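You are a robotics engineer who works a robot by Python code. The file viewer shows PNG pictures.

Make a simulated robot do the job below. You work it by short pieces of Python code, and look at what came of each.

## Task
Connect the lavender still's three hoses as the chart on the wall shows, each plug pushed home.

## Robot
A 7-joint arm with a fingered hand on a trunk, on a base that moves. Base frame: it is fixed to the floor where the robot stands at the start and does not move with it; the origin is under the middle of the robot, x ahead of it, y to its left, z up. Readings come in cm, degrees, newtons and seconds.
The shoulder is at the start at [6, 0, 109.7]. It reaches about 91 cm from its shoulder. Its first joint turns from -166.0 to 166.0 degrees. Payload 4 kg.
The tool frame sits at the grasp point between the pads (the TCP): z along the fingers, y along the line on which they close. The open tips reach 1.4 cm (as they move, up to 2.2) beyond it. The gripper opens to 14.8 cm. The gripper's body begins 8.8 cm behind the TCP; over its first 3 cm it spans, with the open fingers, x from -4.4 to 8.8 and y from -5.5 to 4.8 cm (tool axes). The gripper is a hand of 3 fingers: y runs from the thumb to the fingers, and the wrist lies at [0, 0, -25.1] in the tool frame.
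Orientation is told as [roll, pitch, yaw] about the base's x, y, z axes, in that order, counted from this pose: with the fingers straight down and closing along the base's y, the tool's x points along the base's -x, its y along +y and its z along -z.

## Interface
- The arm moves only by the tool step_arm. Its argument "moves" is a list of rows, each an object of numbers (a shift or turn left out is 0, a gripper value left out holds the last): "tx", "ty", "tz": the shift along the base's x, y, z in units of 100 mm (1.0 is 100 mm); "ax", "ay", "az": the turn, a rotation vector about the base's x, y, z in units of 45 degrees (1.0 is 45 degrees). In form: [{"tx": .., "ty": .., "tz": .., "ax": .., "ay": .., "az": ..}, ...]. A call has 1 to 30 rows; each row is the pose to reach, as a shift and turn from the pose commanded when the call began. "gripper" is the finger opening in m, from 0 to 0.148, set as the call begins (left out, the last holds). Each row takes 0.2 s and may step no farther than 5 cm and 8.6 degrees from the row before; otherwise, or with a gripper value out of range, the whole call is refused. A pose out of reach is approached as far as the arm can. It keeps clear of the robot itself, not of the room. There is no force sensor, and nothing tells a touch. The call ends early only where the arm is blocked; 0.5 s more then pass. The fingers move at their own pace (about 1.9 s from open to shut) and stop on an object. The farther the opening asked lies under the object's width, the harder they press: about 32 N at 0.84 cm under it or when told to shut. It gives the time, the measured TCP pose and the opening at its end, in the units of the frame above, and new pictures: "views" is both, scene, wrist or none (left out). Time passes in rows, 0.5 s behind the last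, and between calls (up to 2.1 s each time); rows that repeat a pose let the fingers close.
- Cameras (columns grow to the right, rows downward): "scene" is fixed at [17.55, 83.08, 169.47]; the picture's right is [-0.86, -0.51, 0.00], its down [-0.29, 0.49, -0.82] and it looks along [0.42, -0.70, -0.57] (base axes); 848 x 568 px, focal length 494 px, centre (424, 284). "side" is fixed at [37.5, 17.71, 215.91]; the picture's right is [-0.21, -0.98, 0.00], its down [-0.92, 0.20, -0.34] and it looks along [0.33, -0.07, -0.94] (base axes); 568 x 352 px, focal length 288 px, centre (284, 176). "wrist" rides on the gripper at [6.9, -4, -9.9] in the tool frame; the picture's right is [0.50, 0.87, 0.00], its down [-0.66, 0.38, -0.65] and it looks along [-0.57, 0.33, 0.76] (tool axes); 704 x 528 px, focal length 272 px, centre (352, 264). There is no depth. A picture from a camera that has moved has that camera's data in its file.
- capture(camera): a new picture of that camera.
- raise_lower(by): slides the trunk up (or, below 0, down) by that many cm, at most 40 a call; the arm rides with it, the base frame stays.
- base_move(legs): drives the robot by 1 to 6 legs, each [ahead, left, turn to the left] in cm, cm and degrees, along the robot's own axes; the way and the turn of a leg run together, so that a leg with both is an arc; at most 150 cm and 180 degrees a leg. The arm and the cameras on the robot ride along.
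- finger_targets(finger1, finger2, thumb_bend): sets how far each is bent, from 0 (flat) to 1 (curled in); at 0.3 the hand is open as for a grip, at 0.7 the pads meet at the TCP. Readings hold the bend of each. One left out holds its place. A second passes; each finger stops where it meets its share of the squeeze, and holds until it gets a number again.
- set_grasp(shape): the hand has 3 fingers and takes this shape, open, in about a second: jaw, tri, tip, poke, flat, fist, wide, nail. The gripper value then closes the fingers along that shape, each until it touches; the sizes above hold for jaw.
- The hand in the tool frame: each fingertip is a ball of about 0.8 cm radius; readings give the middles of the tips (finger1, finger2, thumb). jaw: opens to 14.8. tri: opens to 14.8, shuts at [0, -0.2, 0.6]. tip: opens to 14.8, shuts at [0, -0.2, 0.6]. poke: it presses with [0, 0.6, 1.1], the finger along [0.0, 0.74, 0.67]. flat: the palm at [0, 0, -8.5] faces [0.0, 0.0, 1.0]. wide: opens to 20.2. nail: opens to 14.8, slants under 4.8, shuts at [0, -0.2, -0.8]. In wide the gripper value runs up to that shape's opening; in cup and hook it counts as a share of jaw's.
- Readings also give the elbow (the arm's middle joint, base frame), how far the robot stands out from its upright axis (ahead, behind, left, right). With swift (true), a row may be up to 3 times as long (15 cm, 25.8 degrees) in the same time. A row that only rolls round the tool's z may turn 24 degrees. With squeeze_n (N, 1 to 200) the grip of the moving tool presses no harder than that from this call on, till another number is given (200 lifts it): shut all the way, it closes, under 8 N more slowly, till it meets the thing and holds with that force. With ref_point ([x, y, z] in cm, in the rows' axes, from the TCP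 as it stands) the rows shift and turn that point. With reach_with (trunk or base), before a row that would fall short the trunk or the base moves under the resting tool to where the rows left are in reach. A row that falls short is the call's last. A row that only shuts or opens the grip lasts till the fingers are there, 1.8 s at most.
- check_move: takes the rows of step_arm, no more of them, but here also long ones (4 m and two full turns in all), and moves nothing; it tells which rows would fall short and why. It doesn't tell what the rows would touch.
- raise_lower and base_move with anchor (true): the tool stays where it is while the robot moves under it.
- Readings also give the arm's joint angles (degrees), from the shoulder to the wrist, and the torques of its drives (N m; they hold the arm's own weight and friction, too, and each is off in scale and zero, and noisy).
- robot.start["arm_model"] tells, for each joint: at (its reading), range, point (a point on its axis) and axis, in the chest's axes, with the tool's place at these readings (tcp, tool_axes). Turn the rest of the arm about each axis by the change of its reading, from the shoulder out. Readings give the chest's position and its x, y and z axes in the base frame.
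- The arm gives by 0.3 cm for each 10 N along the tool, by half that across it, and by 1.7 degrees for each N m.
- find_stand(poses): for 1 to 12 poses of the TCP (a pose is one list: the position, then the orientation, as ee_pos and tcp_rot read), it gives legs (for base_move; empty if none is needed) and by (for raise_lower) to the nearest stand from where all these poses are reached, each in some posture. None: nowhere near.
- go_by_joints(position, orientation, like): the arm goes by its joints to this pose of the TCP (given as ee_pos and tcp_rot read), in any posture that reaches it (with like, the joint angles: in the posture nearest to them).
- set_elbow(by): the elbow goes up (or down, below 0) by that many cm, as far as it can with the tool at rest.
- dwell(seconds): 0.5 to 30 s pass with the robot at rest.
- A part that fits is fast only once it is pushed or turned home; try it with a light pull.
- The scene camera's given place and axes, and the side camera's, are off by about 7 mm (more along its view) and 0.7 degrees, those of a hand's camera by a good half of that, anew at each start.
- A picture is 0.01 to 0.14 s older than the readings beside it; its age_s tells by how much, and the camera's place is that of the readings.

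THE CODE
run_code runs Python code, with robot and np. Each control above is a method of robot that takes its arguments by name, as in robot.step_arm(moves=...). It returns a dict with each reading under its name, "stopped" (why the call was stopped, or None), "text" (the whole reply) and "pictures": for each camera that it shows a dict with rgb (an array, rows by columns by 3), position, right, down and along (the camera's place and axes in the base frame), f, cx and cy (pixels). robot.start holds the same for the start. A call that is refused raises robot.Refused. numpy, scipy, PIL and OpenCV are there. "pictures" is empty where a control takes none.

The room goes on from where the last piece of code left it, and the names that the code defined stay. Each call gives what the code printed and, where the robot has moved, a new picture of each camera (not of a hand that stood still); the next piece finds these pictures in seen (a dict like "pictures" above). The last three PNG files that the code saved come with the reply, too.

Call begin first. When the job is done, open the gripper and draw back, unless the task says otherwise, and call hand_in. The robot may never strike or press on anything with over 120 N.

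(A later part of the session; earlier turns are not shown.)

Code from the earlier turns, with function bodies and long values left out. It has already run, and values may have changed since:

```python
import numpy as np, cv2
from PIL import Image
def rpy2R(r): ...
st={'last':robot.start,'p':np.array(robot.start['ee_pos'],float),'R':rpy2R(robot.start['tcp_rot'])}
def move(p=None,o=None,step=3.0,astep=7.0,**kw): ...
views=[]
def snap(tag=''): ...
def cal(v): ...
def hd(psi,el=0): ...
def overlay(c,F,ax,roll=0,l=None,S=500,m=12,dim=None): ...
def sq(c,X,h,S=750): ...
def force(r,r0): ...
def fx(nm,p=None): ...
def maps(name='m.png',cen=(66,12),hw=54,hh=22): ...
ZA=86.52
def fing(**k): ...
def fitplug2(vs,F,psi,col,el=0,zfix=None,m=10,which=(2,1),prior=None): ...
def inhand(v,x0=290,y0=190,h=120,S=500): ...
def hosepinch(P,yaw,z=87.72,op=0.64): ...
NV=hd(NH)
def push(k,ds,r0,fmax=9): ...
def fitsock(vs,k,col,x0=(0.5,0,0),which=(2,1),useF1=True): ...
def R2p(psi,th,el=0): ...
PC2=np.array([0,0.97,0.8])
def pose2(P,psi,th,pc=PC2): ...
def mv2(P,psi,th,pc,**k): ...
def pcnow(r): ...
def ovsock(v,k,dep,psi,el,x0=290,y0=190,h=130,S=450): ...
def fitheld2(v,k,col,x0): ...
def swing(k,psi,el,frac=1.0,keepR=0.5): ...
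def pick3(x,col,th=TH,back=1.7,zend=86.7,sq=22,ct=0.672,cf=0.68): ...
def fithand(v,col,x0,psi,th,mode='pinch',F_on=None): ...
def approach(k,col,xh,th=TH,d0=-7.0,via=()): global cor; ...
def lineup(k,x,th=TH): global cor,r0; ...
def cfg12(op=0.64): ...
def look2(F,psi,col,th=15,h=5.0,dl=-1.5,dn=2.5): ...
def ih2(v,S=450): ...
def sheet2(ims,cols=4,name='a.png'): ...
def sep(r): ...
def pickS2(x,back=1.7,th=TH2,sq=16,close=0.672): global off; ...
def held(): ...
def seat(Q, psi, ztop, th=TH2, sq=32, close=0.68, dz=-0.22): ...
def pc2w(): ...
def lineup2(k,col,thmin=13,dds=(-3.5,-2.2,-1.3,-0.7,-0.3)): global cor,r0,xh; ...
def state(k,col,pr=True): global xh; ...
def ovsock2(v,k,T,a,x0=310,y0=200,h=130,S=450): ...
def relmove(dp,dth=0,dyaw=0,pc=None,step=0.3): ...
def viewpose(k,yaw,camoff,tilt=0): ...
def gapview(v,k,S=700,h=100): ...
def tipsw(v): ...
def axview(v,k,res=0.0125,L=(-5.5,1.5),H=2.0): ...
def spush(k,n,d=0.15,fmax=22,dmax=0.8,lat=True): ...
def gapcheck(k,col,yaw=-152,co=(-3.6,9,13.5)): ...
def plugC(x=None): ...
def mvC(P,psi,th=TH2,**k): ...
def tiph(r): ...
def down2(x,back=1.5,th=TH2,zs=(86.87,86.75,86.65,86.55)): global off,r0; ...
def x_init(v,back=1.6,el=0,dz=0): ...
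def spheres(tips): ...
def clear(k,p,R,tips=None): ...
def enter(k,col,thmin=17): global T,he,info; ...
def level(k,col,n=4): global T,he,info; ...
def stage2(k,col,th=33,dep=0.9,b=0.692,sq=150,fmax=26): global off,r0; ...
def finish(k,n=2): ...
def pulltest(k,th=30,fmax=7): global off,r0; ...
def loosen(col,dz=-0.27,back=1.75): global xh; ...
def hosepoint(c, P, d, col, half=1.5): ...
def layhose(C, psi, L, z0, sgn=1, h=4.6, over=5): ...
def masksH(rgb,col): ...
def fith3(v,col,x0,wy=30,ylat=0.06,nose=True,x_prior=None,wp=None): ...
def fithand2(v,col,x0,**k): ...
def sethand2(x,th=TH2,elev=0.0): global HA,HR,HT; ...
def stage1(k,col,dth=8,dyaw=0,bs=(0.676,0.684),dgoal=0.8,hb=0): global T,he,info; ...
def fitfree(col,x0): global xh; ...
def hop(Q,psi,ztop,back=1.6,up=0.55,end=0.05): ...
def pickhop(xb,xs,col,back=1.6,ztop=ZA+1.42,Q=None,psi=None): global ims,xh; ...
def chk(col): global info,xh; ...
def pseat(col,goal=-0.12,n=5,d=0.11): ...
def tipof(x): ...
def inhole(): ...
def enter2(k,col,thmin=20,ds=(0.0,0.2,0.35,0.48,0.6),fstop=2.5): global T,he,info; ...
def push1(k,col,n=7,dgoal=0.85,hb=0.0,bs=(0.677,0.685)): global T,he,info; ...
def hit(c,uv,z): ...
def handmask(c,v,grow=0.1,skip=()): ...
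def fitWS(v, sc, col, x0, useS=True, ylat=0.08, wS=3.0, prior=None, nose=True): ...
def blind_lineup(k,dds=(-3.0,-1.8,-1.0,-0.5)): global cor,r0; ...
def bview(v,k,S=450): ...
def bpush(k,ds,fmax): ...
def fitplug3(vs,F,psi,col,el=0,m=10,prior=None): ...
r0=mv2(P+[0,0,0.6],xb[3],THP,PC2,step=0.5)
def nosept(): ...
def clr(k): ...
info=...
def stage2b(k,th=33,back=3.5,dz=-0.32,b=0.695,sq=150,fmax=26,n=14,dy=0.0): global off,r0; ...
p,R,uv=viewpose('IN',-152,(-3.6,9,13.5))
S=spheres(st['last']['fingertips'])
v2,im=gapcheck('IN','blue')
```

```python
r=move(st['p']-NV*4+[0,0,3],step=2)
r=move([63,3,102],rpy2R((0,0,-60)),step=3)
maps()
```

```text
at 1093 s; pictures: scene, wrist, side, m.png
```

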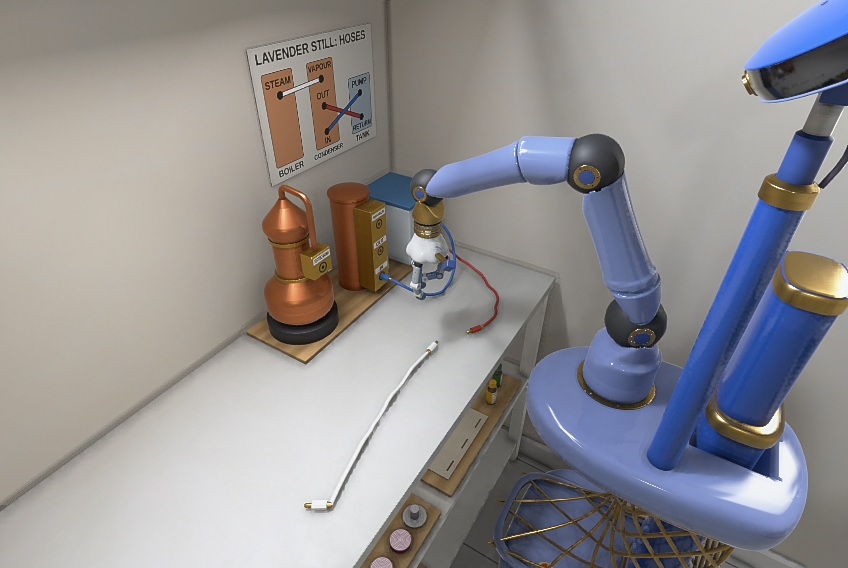

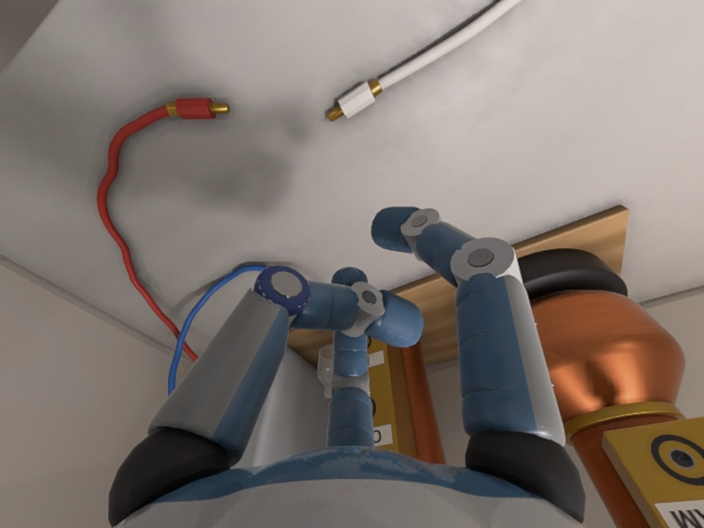

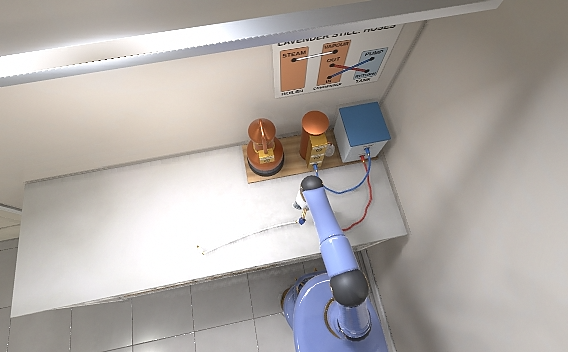

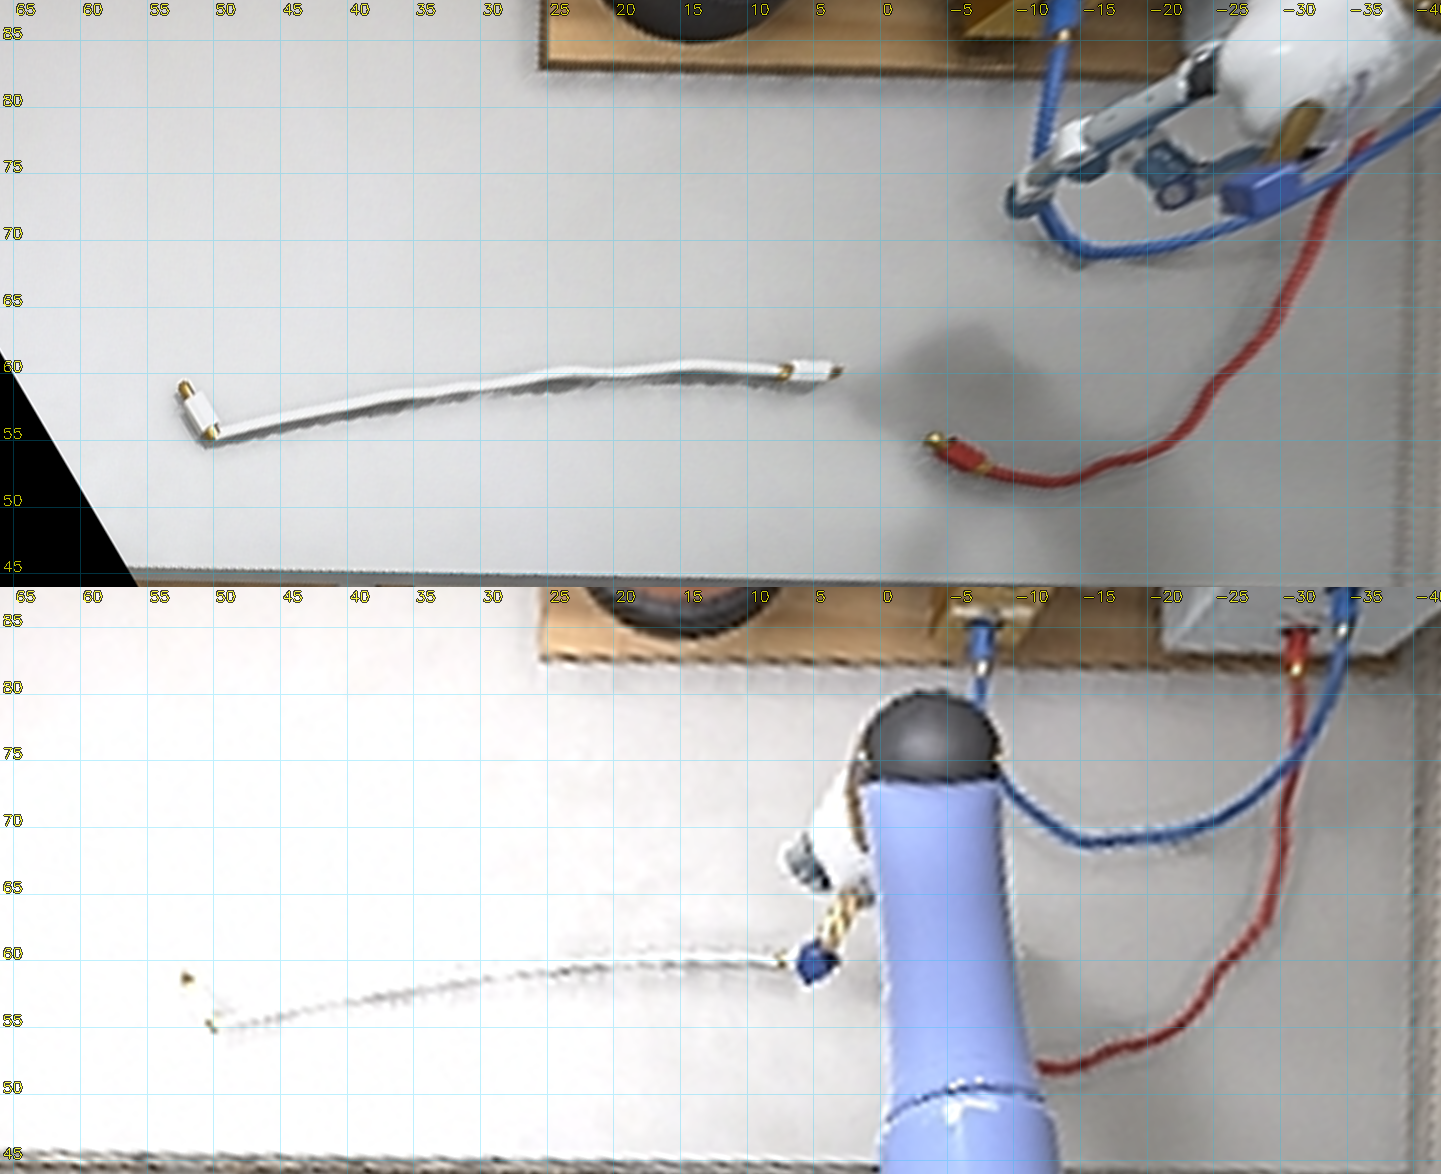

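```python
r=fing(finger1=0.64,finger2=0.64,thumb_bend=0.96)
xr,v=look2((54.6,-4.6,ZA),62,'red',h=5.0)
c=cal(v)
pts=[]
for L in (4.0,4.6,5.2,6.0):
    q,w=hosepoint(c,xr[:3]-L*hd(xr[3]),xr[3]+8,'red');pts.append(q);print(L,q,w)
Image.fromarray(overlay(c,xr[:3],hd(xr[3],xr[4]),m=45,S=700)).save('a.png')
```

```text
look [54.67 -4.8  86.53 61.63 -0.29] 155
4.0 [53.01 -8.41 86.23] 0.9249999999999967
4.6 [52.84 -8.98 86.23] 0.9249999999999967
5.2 [52.68 -9.56 86.23] 0.8999999999999968
6.0 [ 52.54 -10.35  86.23] 0.8999999999999968
at 1096 s; pictures: scene, wrist, side, a.png
```

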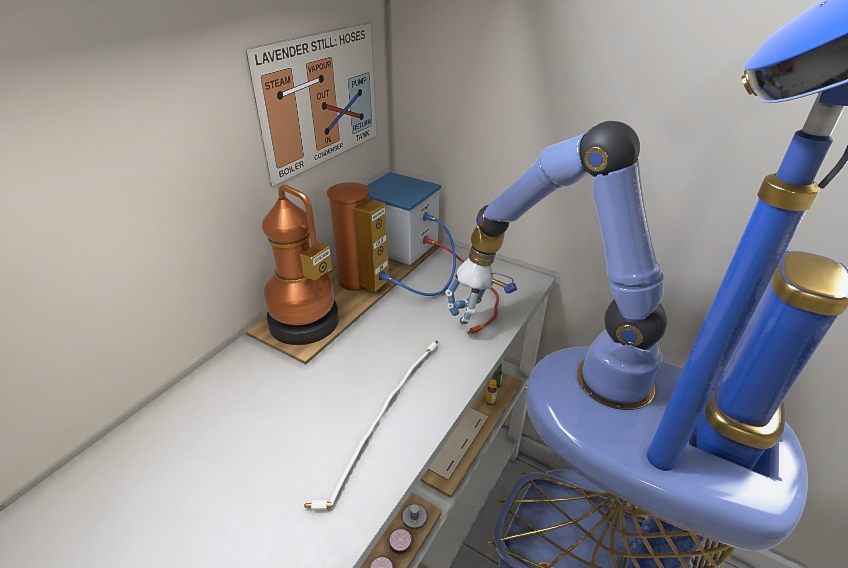

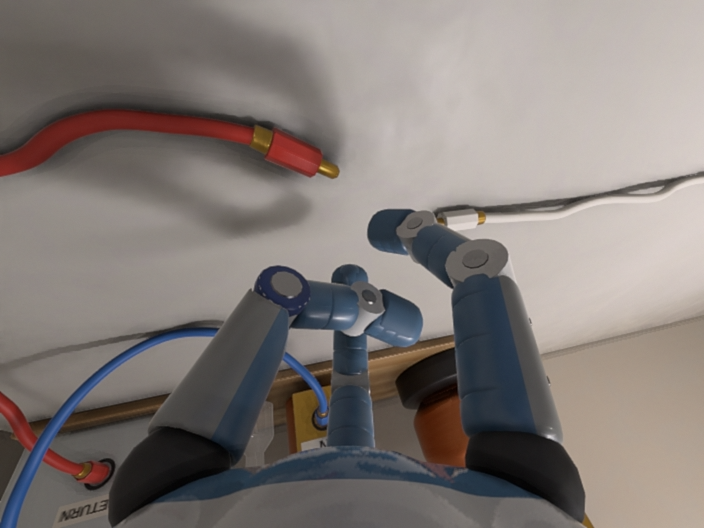

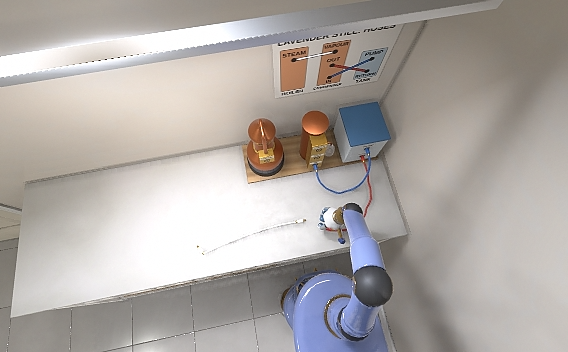

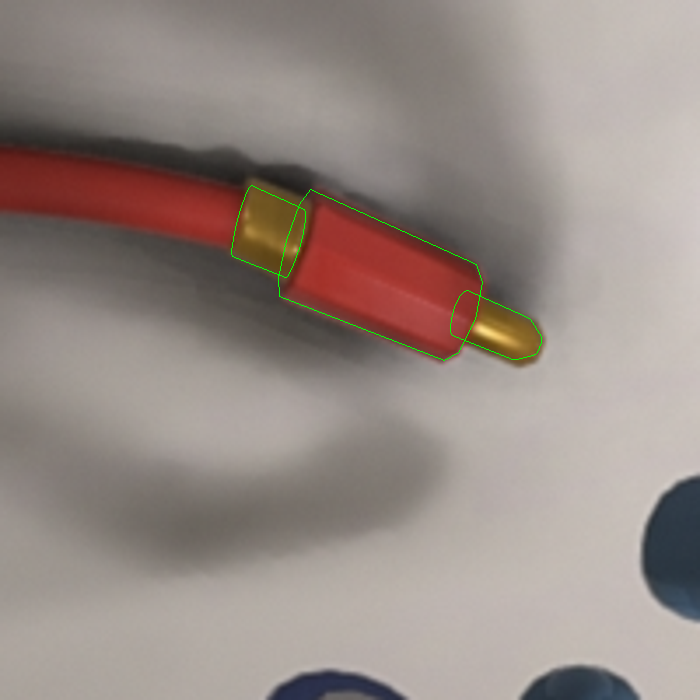

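```python
r=hosepinch((52.72,-8.85),-19,z=87.72)
v1=snap()
r=move(st['p']+[0,0,1.0],step=0.5);r=move(st['p']+[0,0,1.6],step=0.8);v2=snap();print(r['fingertips'])
sheet2([inhand(v,270,170,180,500) for v in (v1,v2)]+[sq(fx('scene'),np.array([54,-7,88.]),30,500)],3)
```

```text
[[1.06, 0.57, 0.82], [-1.09, 0.49, 0.67]] [ 0.22 -0.36 -0.2 ]
[[1.06, 0.57, 0.82], [-1.09, 0.49, 0.67], [0.03, 2.5, -3.61]]
at 1104 s; pictures: scene, wrist, side, a.png
```

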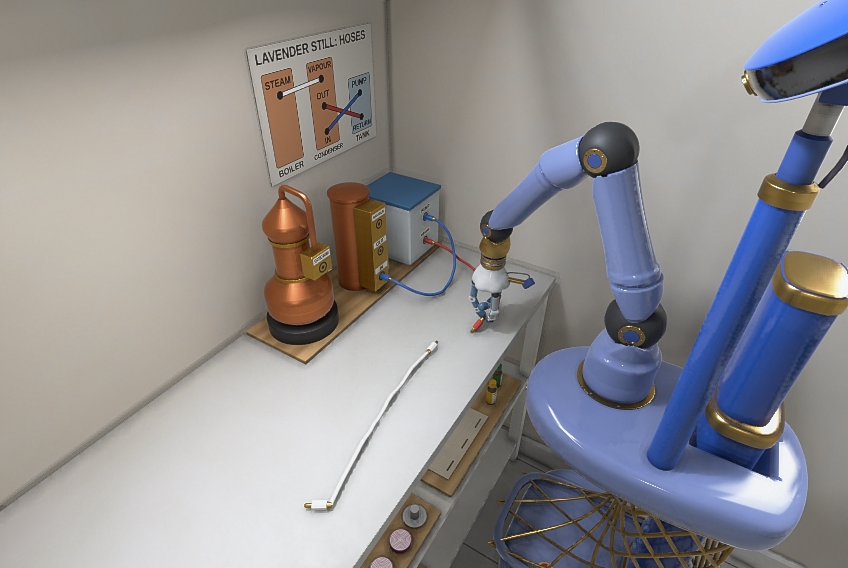

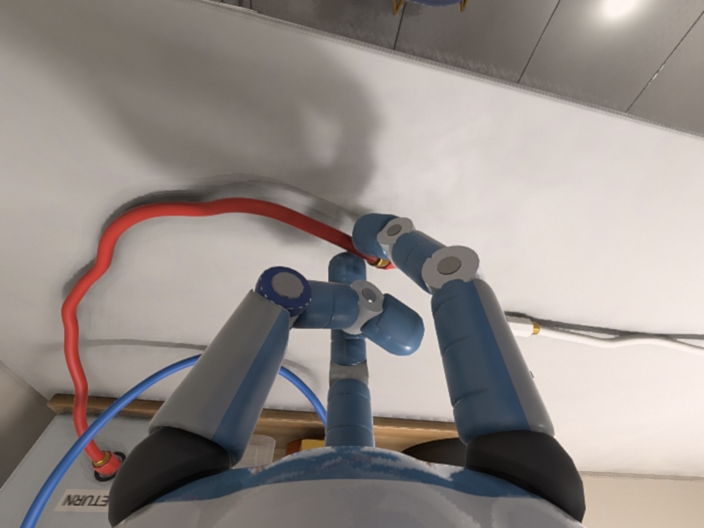

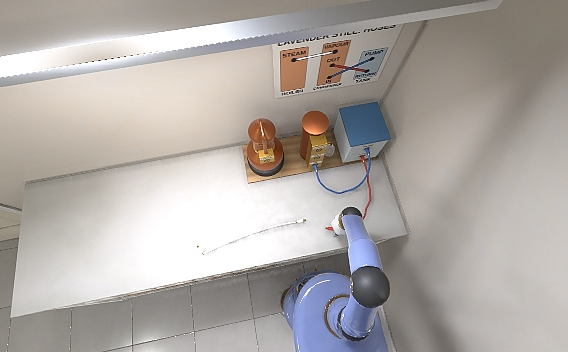

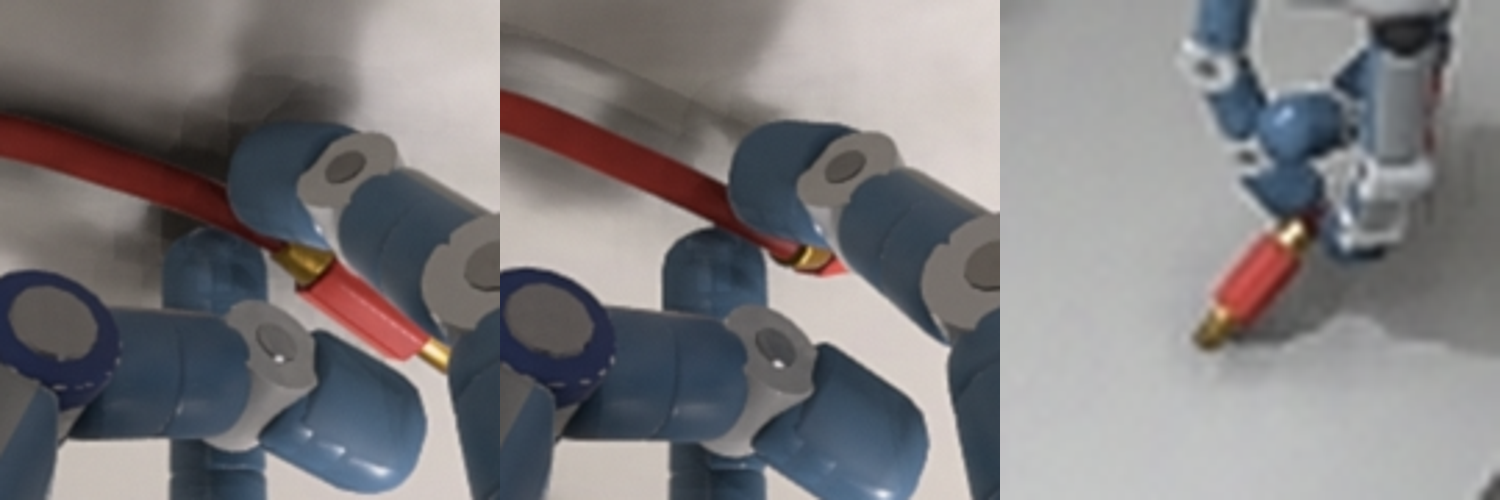

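```python
r=move(st['p']+[0.5,1.0,2.0],step=0.8);r=move(st['p']+[1,0.5,2.2],step=0.8);v1=snap();s1=sq(fx('scene'),st['p']+[0,0,-2],30,450)
r=move([62,-4,94.3],rpy2R((0,0,-35)),step=1.2,astep=4)
r=move([72,1,94.3],rpy2R((0,0,-62)),step=1.2,astep=4);v2=snap();s2=sq(fx('scene'),st['p']+[0,0,-2],30,450);print(r['fingertips'])
sheet2([inhand(v1,270,150,180,450),s1,inhand(v2,270,150,180,450),s2],2)
```

```text
[[1.06, 0.57, 0.82], [-1.09, 0.49, 0.67], [-0.04, 2.54, -3.59]]
at 1114 s; pictures: scene, wrist, side, a.png
```

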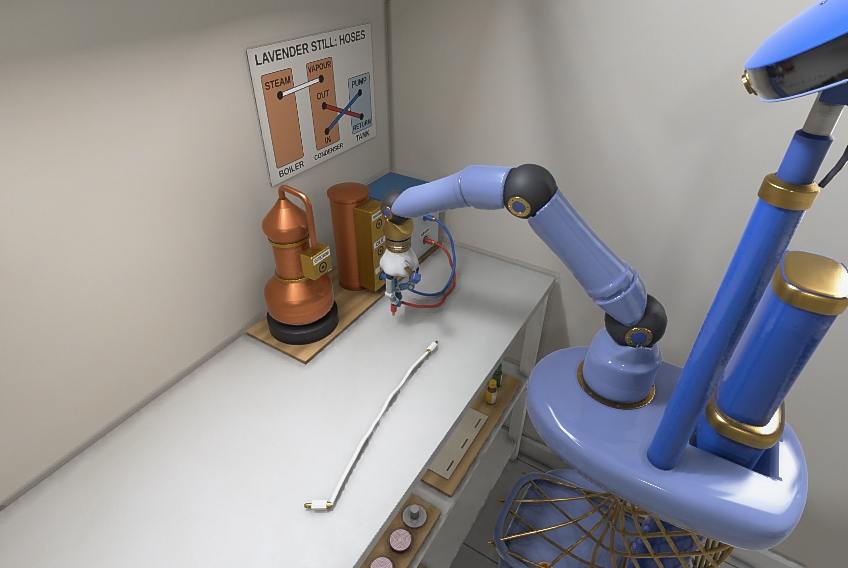

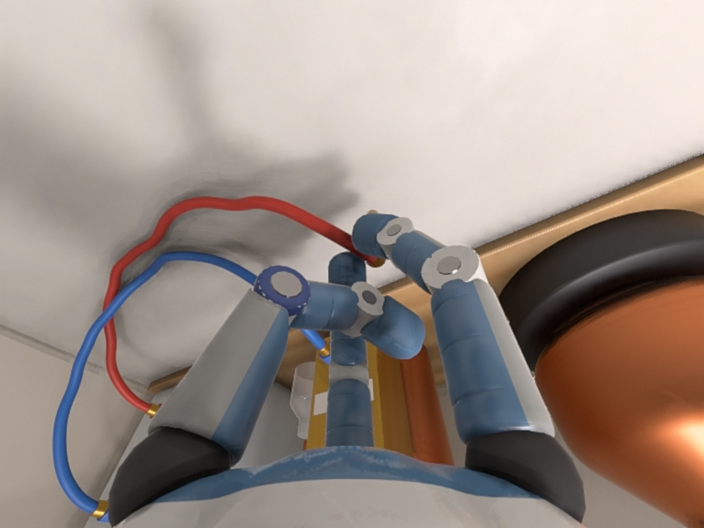

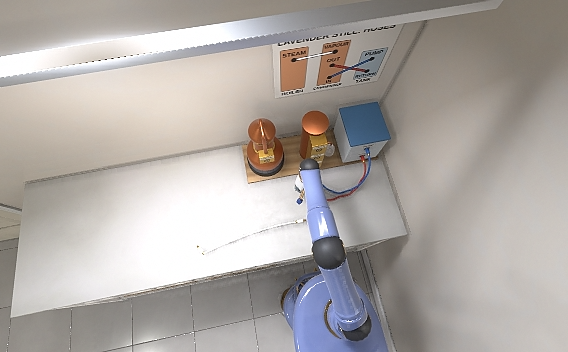

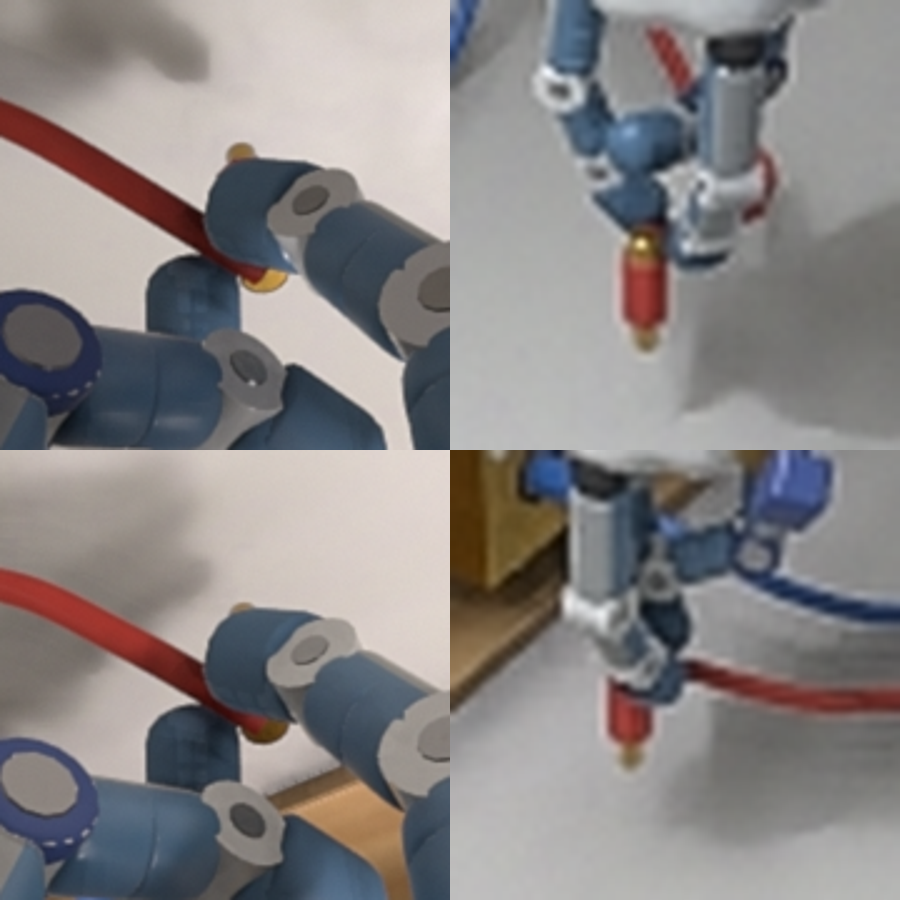

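```python
r=move([66,3,94.0],rpy2R((0,0,-25)),step=1.2,astep=4)
r=layhose((63.65,5.9),88,3.3,87.72,sgn=1,h=5.5,over=4.6)
xr,v=look2((63.65,7.2,ZA),88,'red',h=5.0)
xw,e,sd=fitplug2([v],(60,4.6,ZA),-90,'white',zfix=ZA,which=(0,1));print(xw,e)
c=cal(v);Image.fromarray(np.hstack([overlay(c,xr[:3],hd(xr[3],xr[4]),m=25,S=600),overlay(c,xw[:3],hd(xw[3],xw[4]),m=25,S=600)])).save('a.png')
```

```text
[[0.97, 0.42, 0.78], [-1.07, 0.48, 0.62], [-0.05, 2.56, -3.68]]
look [64.34  7.19 86.53 79.32 -0.36] 195
[ 60.01   4.53  86.53 -90.22  -0.42] 31.34820561266654
at 1128 s; pictures: scene, wrist, side, a.png
```

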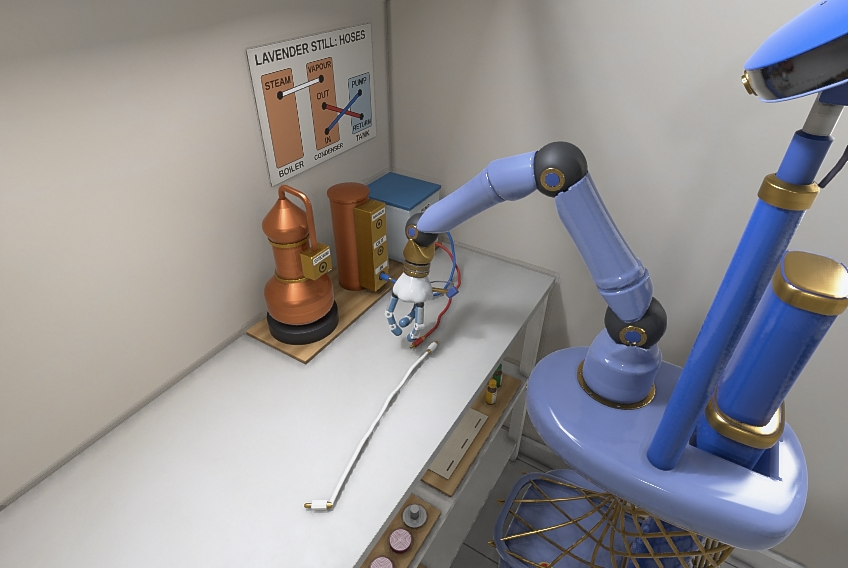

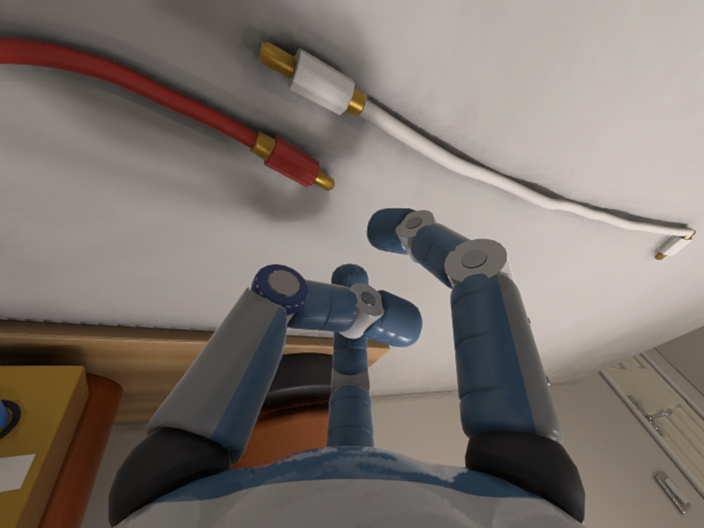

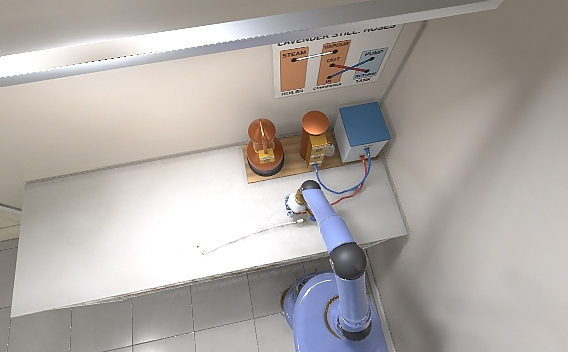

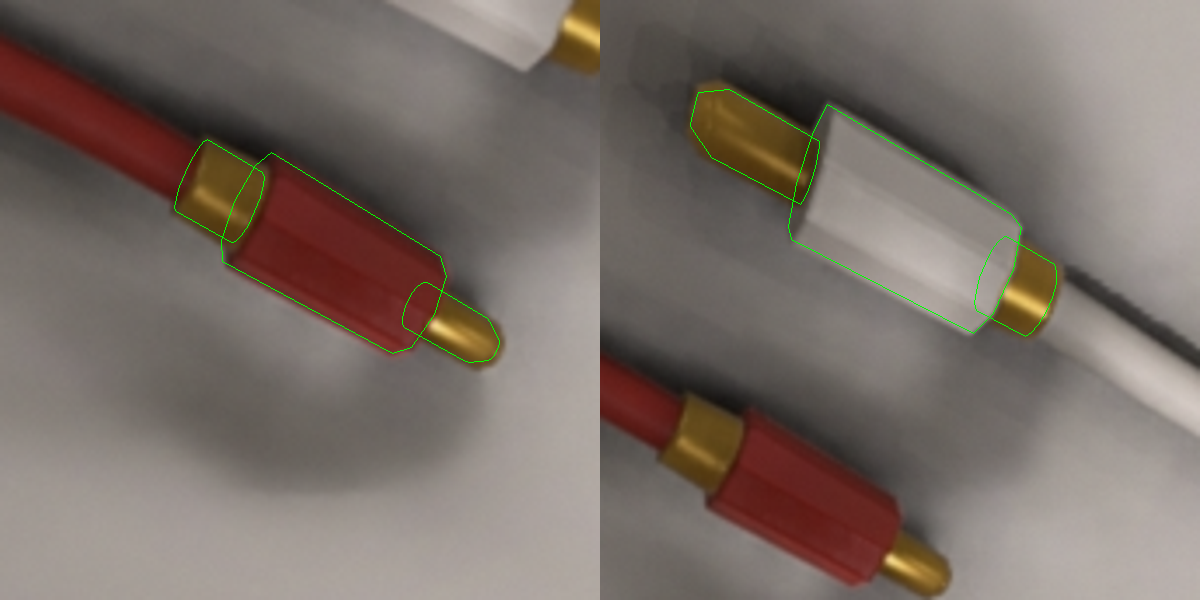

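```python
FH=dict(wy=10,nose=False);THP=28
ims=[]
ok=pickhop(xr,xw,'red',back=1.75);print(ok)
sheet2(ims,3)
```

```text
[[1.71, 0.89, 0.55], [-1.56, 0.97, 0.64], [0.0, 2.59, -3.22]]
86.87 [1.28 1.29] [ 0.44  0.11 -1.85]
86.76 [1.3  1.27] [ 1.64  1.16 -5.08]
[[1.31, 0.83, 0.61], [-1.42, 0.66, 0.46]] [ 3.93 -0.11 -9.75] [1.31 1.36]
[  1.71   0.14  -0.47   5.04 -11.97] {'e': 41.2, 'behind': 2.1, 'tips_above': 0.22, 'lat': 0.01, 'yaw': -4.4, 'sep': 2.74}
[[1.22, 0.47, 0.6], [-1.4, 1.29, 0.67]] [ 0.48  0.07 -3.7 ] [2.52 2.83]
[  1.2    0.14  -0.57   9.98 -21.38] {'e': 145.6, 'behind': 1.52, 'tips_above': 0.15, 'lat': -0.01, 'yaw': 17.0, 'sep': 2.75}
True
at 1141 s; pictures: scene, wrist, side, a.png
```

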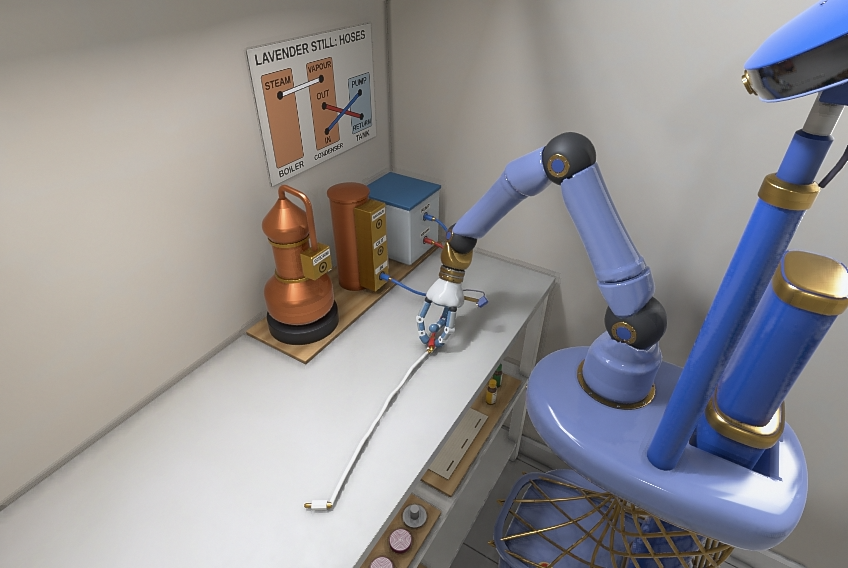

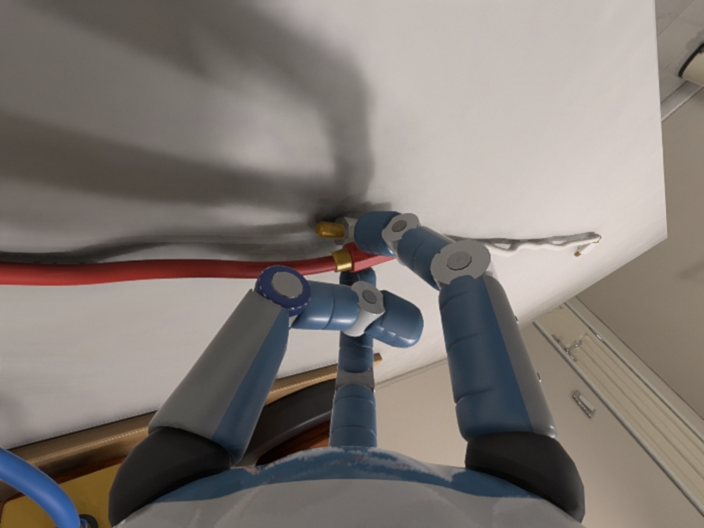

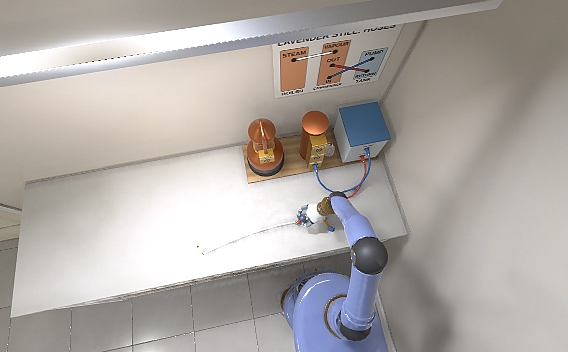

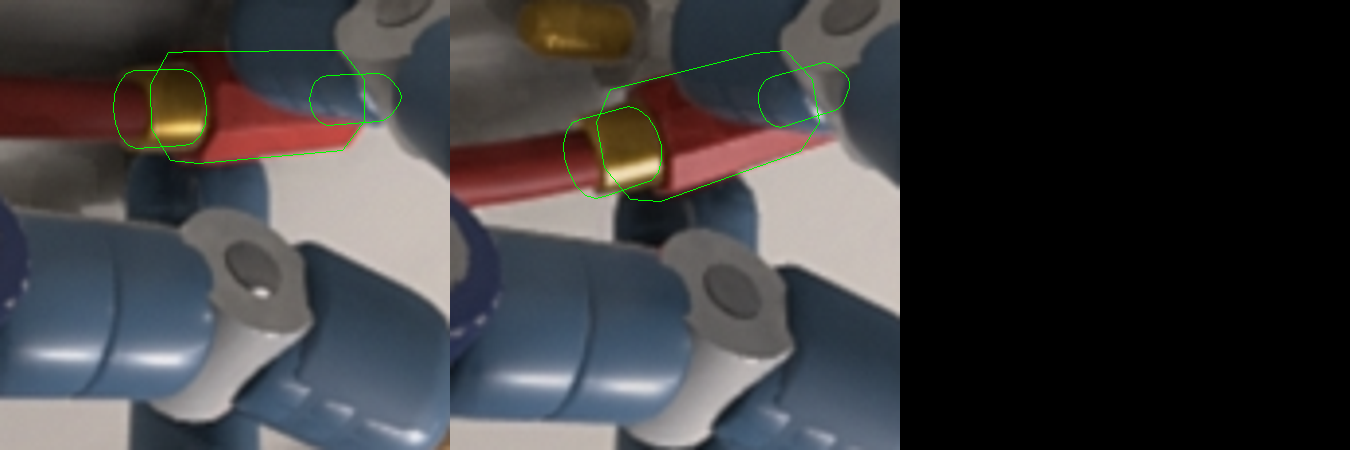

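```python
v=views[-1];c=cal(v)
print(tipsw(v),st['last']['bend'])
FH=dict(wy=100,nose=False,ylat=0.15);ims=[]
xh=np.array([1.5,0.2,-0.5,12,-12.]);chk('red')
a=overlay(c,xw[:3],hd(xw[3],xw[4]),m=40,S=450)
sheet2([ims[0],a,sq(fx('scene'),np.array([60,6,88.]),16,450),inhand(v,300,190,130,450)],2)
```

```text
[[58.89  4.89 88.29]
 [61.51  5.63 88.6 ]] [0.67, 0.64, 0.97]
[  1.24   0.09  -0.63   9.92 -21.36] {'e': 145.2, 'behind': 1.57, 'tips_above': 0.18, 'lat': -0.07, 'yaw': 17.0, 'sep': 2.75}
at 1141 s; pictures: a.png
```

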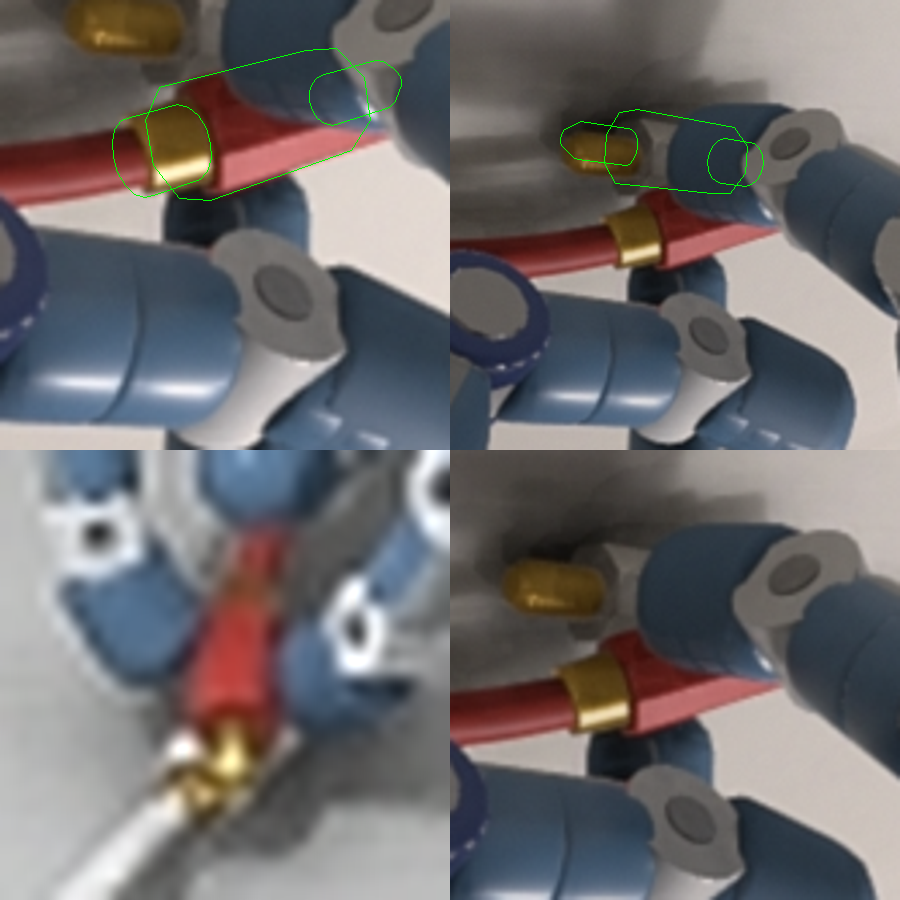

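```python
ims=[];FH=dict(wy=30,nose=False,ylat=0.1)
r=relmove([-0.05,0,-0.12],dyaw=-6,pc=PC2);print(r['fingertips'][:2],force(r,r0),tiph(r));chk('red')
r=fing(finger1=0.648,finger2=0.648);print(r['fingertips'][:2],force(r,r0),tiph(r));xh[3]*=0.5;xh[1]*=0.5;xh[4]=-12;chk('red')
v=views[-1]
sheet2(ims+[sq(fx('scene'),np.array([60,6,88.]),16,450),inhand(v,300,190,130,450)],2)
```

```text
[[1.19, 0.35, 0.58], [-1.37, 1.37, 0.74]] [ 0.32  0.8  -6.67] [2.16 2.48]
[  1.22   0.03  -0.35   5.86 -21.87] {'e': 131.7, 'behind': 1.44, 'tips_above': -0.09, 'lat': -0.01, 'yaw': 21.7, 'sep': 2.76}
[[1.72, 0.85, 0.6], [-1.7, 0.95, 0.63]] [ 1.12  0.64 -4.66] [2.3  2.29]
[ 1.48  0.17  0.23  5.98 -7.22] {'e': 35.3, 'behind': 1.59, 'tips_above': -0.28, 'lat': -0.0, 'yaw': 1.7, 'sep': 3.42}
at 1143 s; pictures: scene, wrist, side, a.png
```

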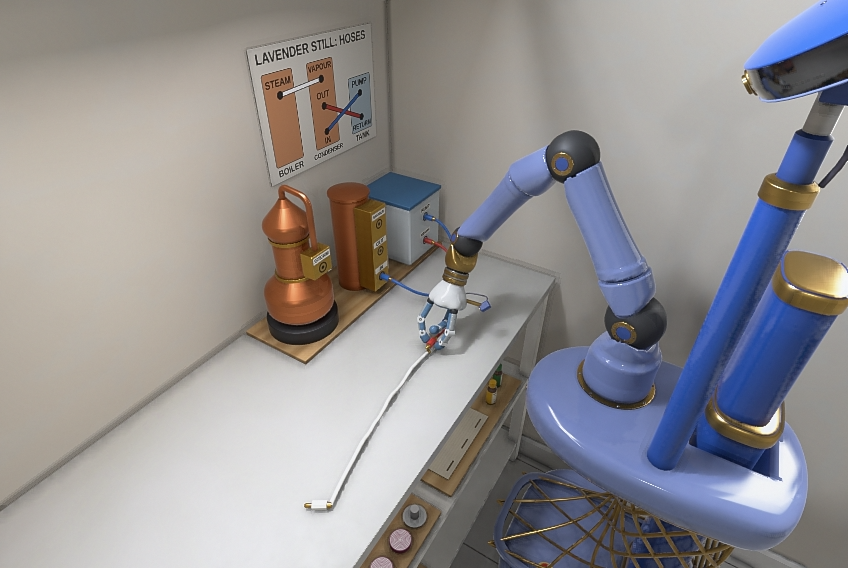

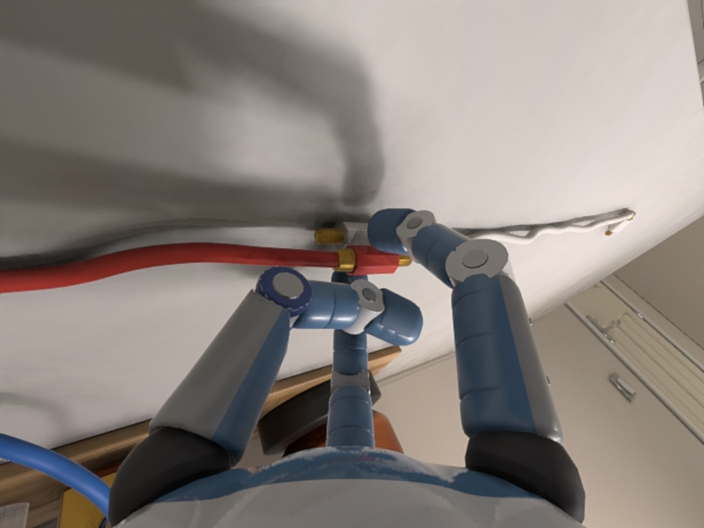

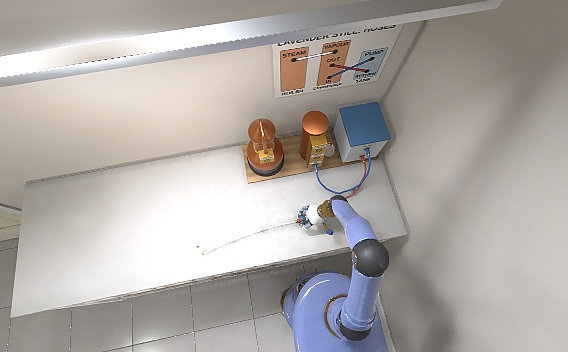

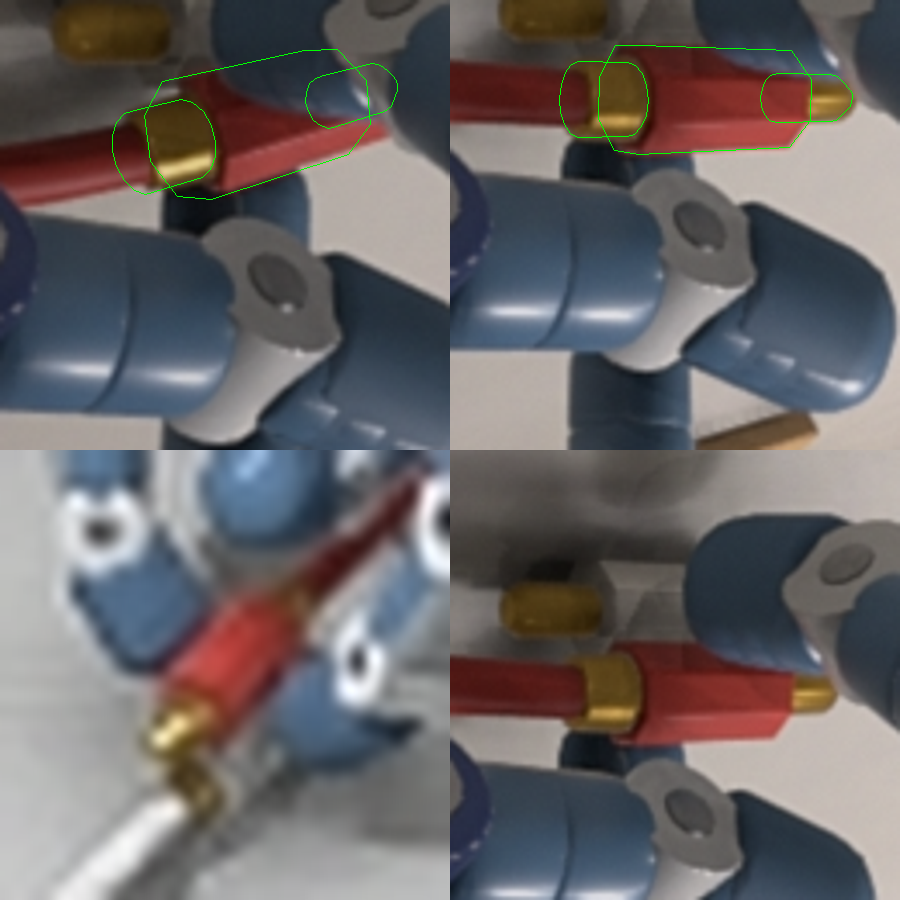

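```python
ims=[];FH=dict(wy=10,nose=True)
n_=st['R'][:,1].copy();n_[2]=0;n_/=np.linalg.norm(n_)
r=relmove(-n_*0.1+[0,0,-0.1],dyaw=4.5,pc=PC2);print(tiph(r),force(r,r0));xh[3]-=4.5;chk('red')
robot.step_arm(moves=[{'tx':0}],squeeze_n=24)
for b in (0.657,0.664,0.669):
    r=fing(finger1=b,finger2=b);print(b,r['bend'],r['fingertips'][:2],tiph(r),force(r,r0));chk('red')
sheet2(ims,2)
```

```text
[2.18 2.19] [ 1.08  0.6  -3.86]
[ 1.66  0.05  0.38  1.37 -6.78] {'e': 40.0, 'behind': 1.75, 'tips_above': -0.43, 'lat': -0.0, 'yaw': 1.7, 'sep': 3.42}
0.657 [0.65, 0.65, 0.98] [[1.51, 0.95, 0.53], [-1.48, 0.85, 0.57]] [2.3  2.21] [ 0.75  0.48 -3.78]
[ 1.73  0.03  0.28  0.46 -6.84] {'e': 60.0, 'behind': 1.85, 'tips_above': -0.29, 'lat': -0.0, 'yaw': -1.6, 'sep': 2.99}
0.664 [0.66, 0.67, 0.98] [[1.42, 0.69, 0.62], [-1.31, 0.64, 0.56]] [2.09 2.11] [ 1.02  0.78 -3.73]
[ 1.59 -0.01  0.18 -2.24 -9.07] {'e': 76.5, 'behind': 1.91, 'tips_above': -0.38, 'lat': 0.01, 'yaw': -1.4, 'sep': 2.73}
0.669 [0.66, 0.65, 0.97] [[1.32, 0.74, 0.72], [-1.51, 0.84, 0.7]] [2.03 2.09] [ 0.98  0.32 -4.16]
[  1.66  -0.1    0.03  -0.44 -12.78] {'e': 139.9, 'behind': 1.81, 'tips_above': -0.41, 'lat': 0.01, 'yaw': 1.8, 'sep': 2.83}
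at 1148 s; pictures: scene, wrist, side, a.png
```

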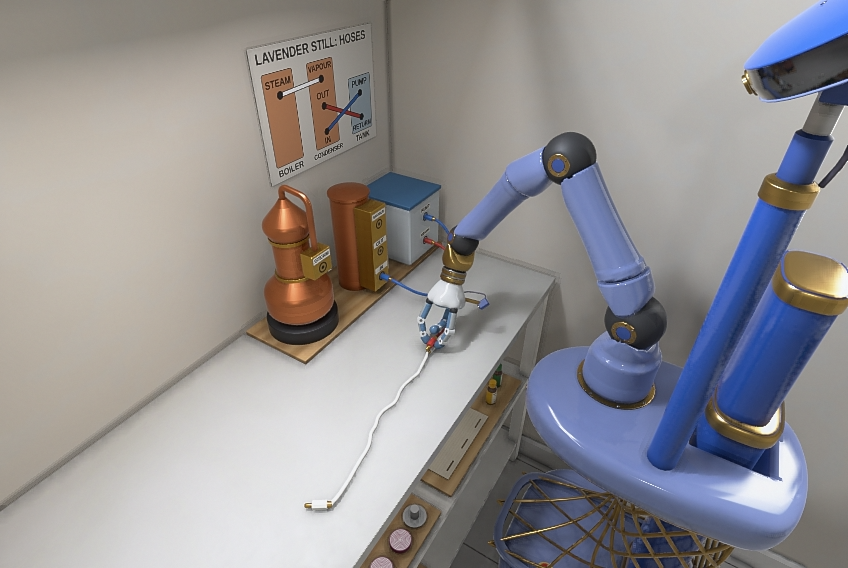

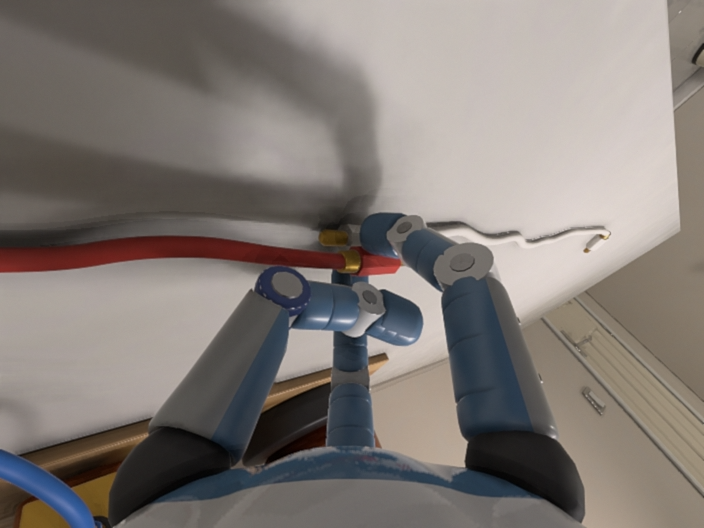

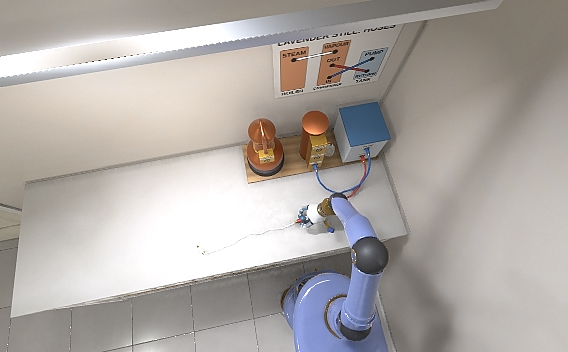

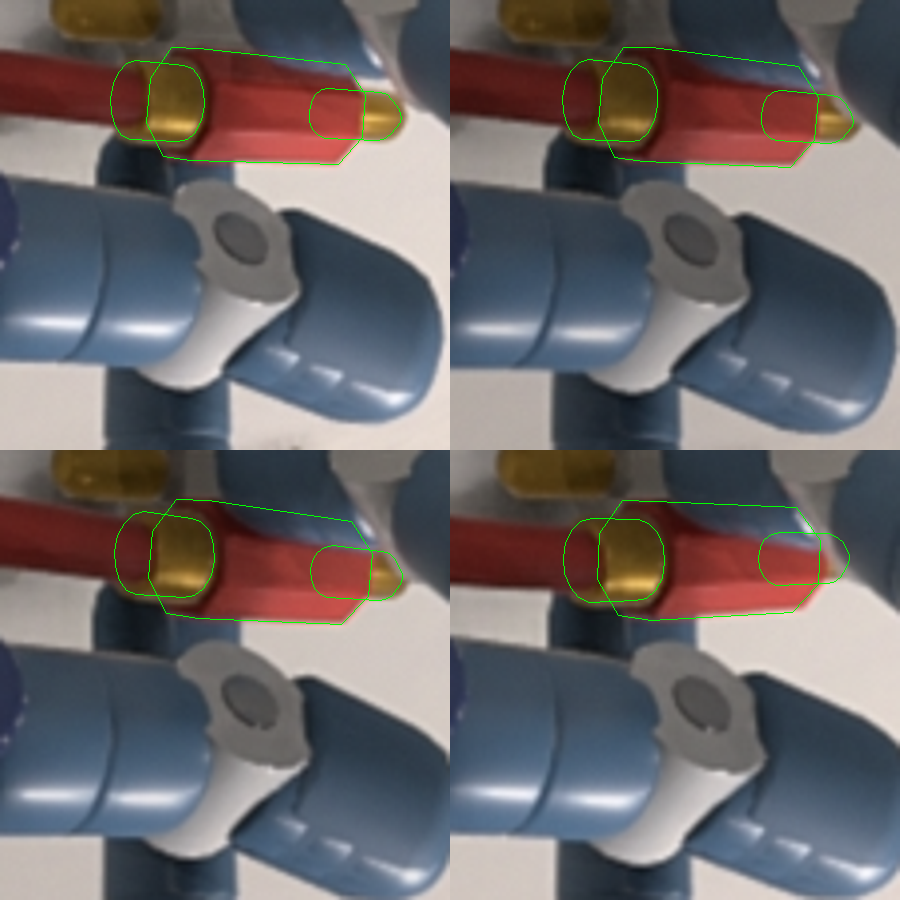

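```python
ims=[];FH=dict(wy=10,nose=False)
robot.step_arm(moves=[{'tx':0}],squeeze_n=60)
for b in (0.677,0.682):
    r=fing(finger1=b,finger2=b);print(b,r['bend'],r['fingertips'][:2],tiph(r),force(r,r0));chk('red')
    if abs(info['yaw'])>12: break
r=move(st['p']+[0,0,0.5],step=0.3);print(r['fingertips'][:2]);chk('red')
r=move(st['p']+[0,0,1.0],step=0.5);print(r['fingertips'][:2]);chk('red')
sheet2(ims,2)
```

```text
0.677 [0.68, 0.65, 0.98] [[1.22, 0.41, 0.58], [-1.51, 0.72, 0.75]] [2.06 2.05] [ 1.38  0.47 -5.91]
[  1.47  -0.05  -0.03   3.44 -13.06] {'e': 128.8, 'behind': 1.85, 'tips_above': -0.39, 'lat': -0.01, 'yaw': 7.3, 'sep': 2.75}
0.682 [0.64, 0.69, 0.98] [[1.5, 1.01, 0.79], [-1.0, 0.36, 0.57]] [2.14 2.02] [ 0.43  0.57 -3.15]
[  1.34  -0.47   0.19 -23.65 -10.36] {'e': 42.0, 'behind': 1.74, 'tips_above': -0.48, 'lat': -0.03, 'yaw': -15.3, 'sep': 2.59}
[[1.38, 0.99, 0.7], [-0.97, 0.19, 0.46]]
[  1.37  -0.73   0.13 -27.37  -9.68] {'e': 34.3, 'behind': 1.99, 'tips_above': -0.37, 'lat': -0.03, 'yaw': -19.6, 'sep': 2.49}
[[1.34, 1.04, 0.73], [-0.97, 0.19, 0.46]]
[  1.38  -0.87   0.09 -29.88  -9.63] {'e': 33.2, 'behind': 2.04, 'tips_above': -0.35, 'lat': -0.06, 'yaw': -21.1, 'sep': 2.48}
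at 1152 s; pictures: scene, wrist, side, a.png
```

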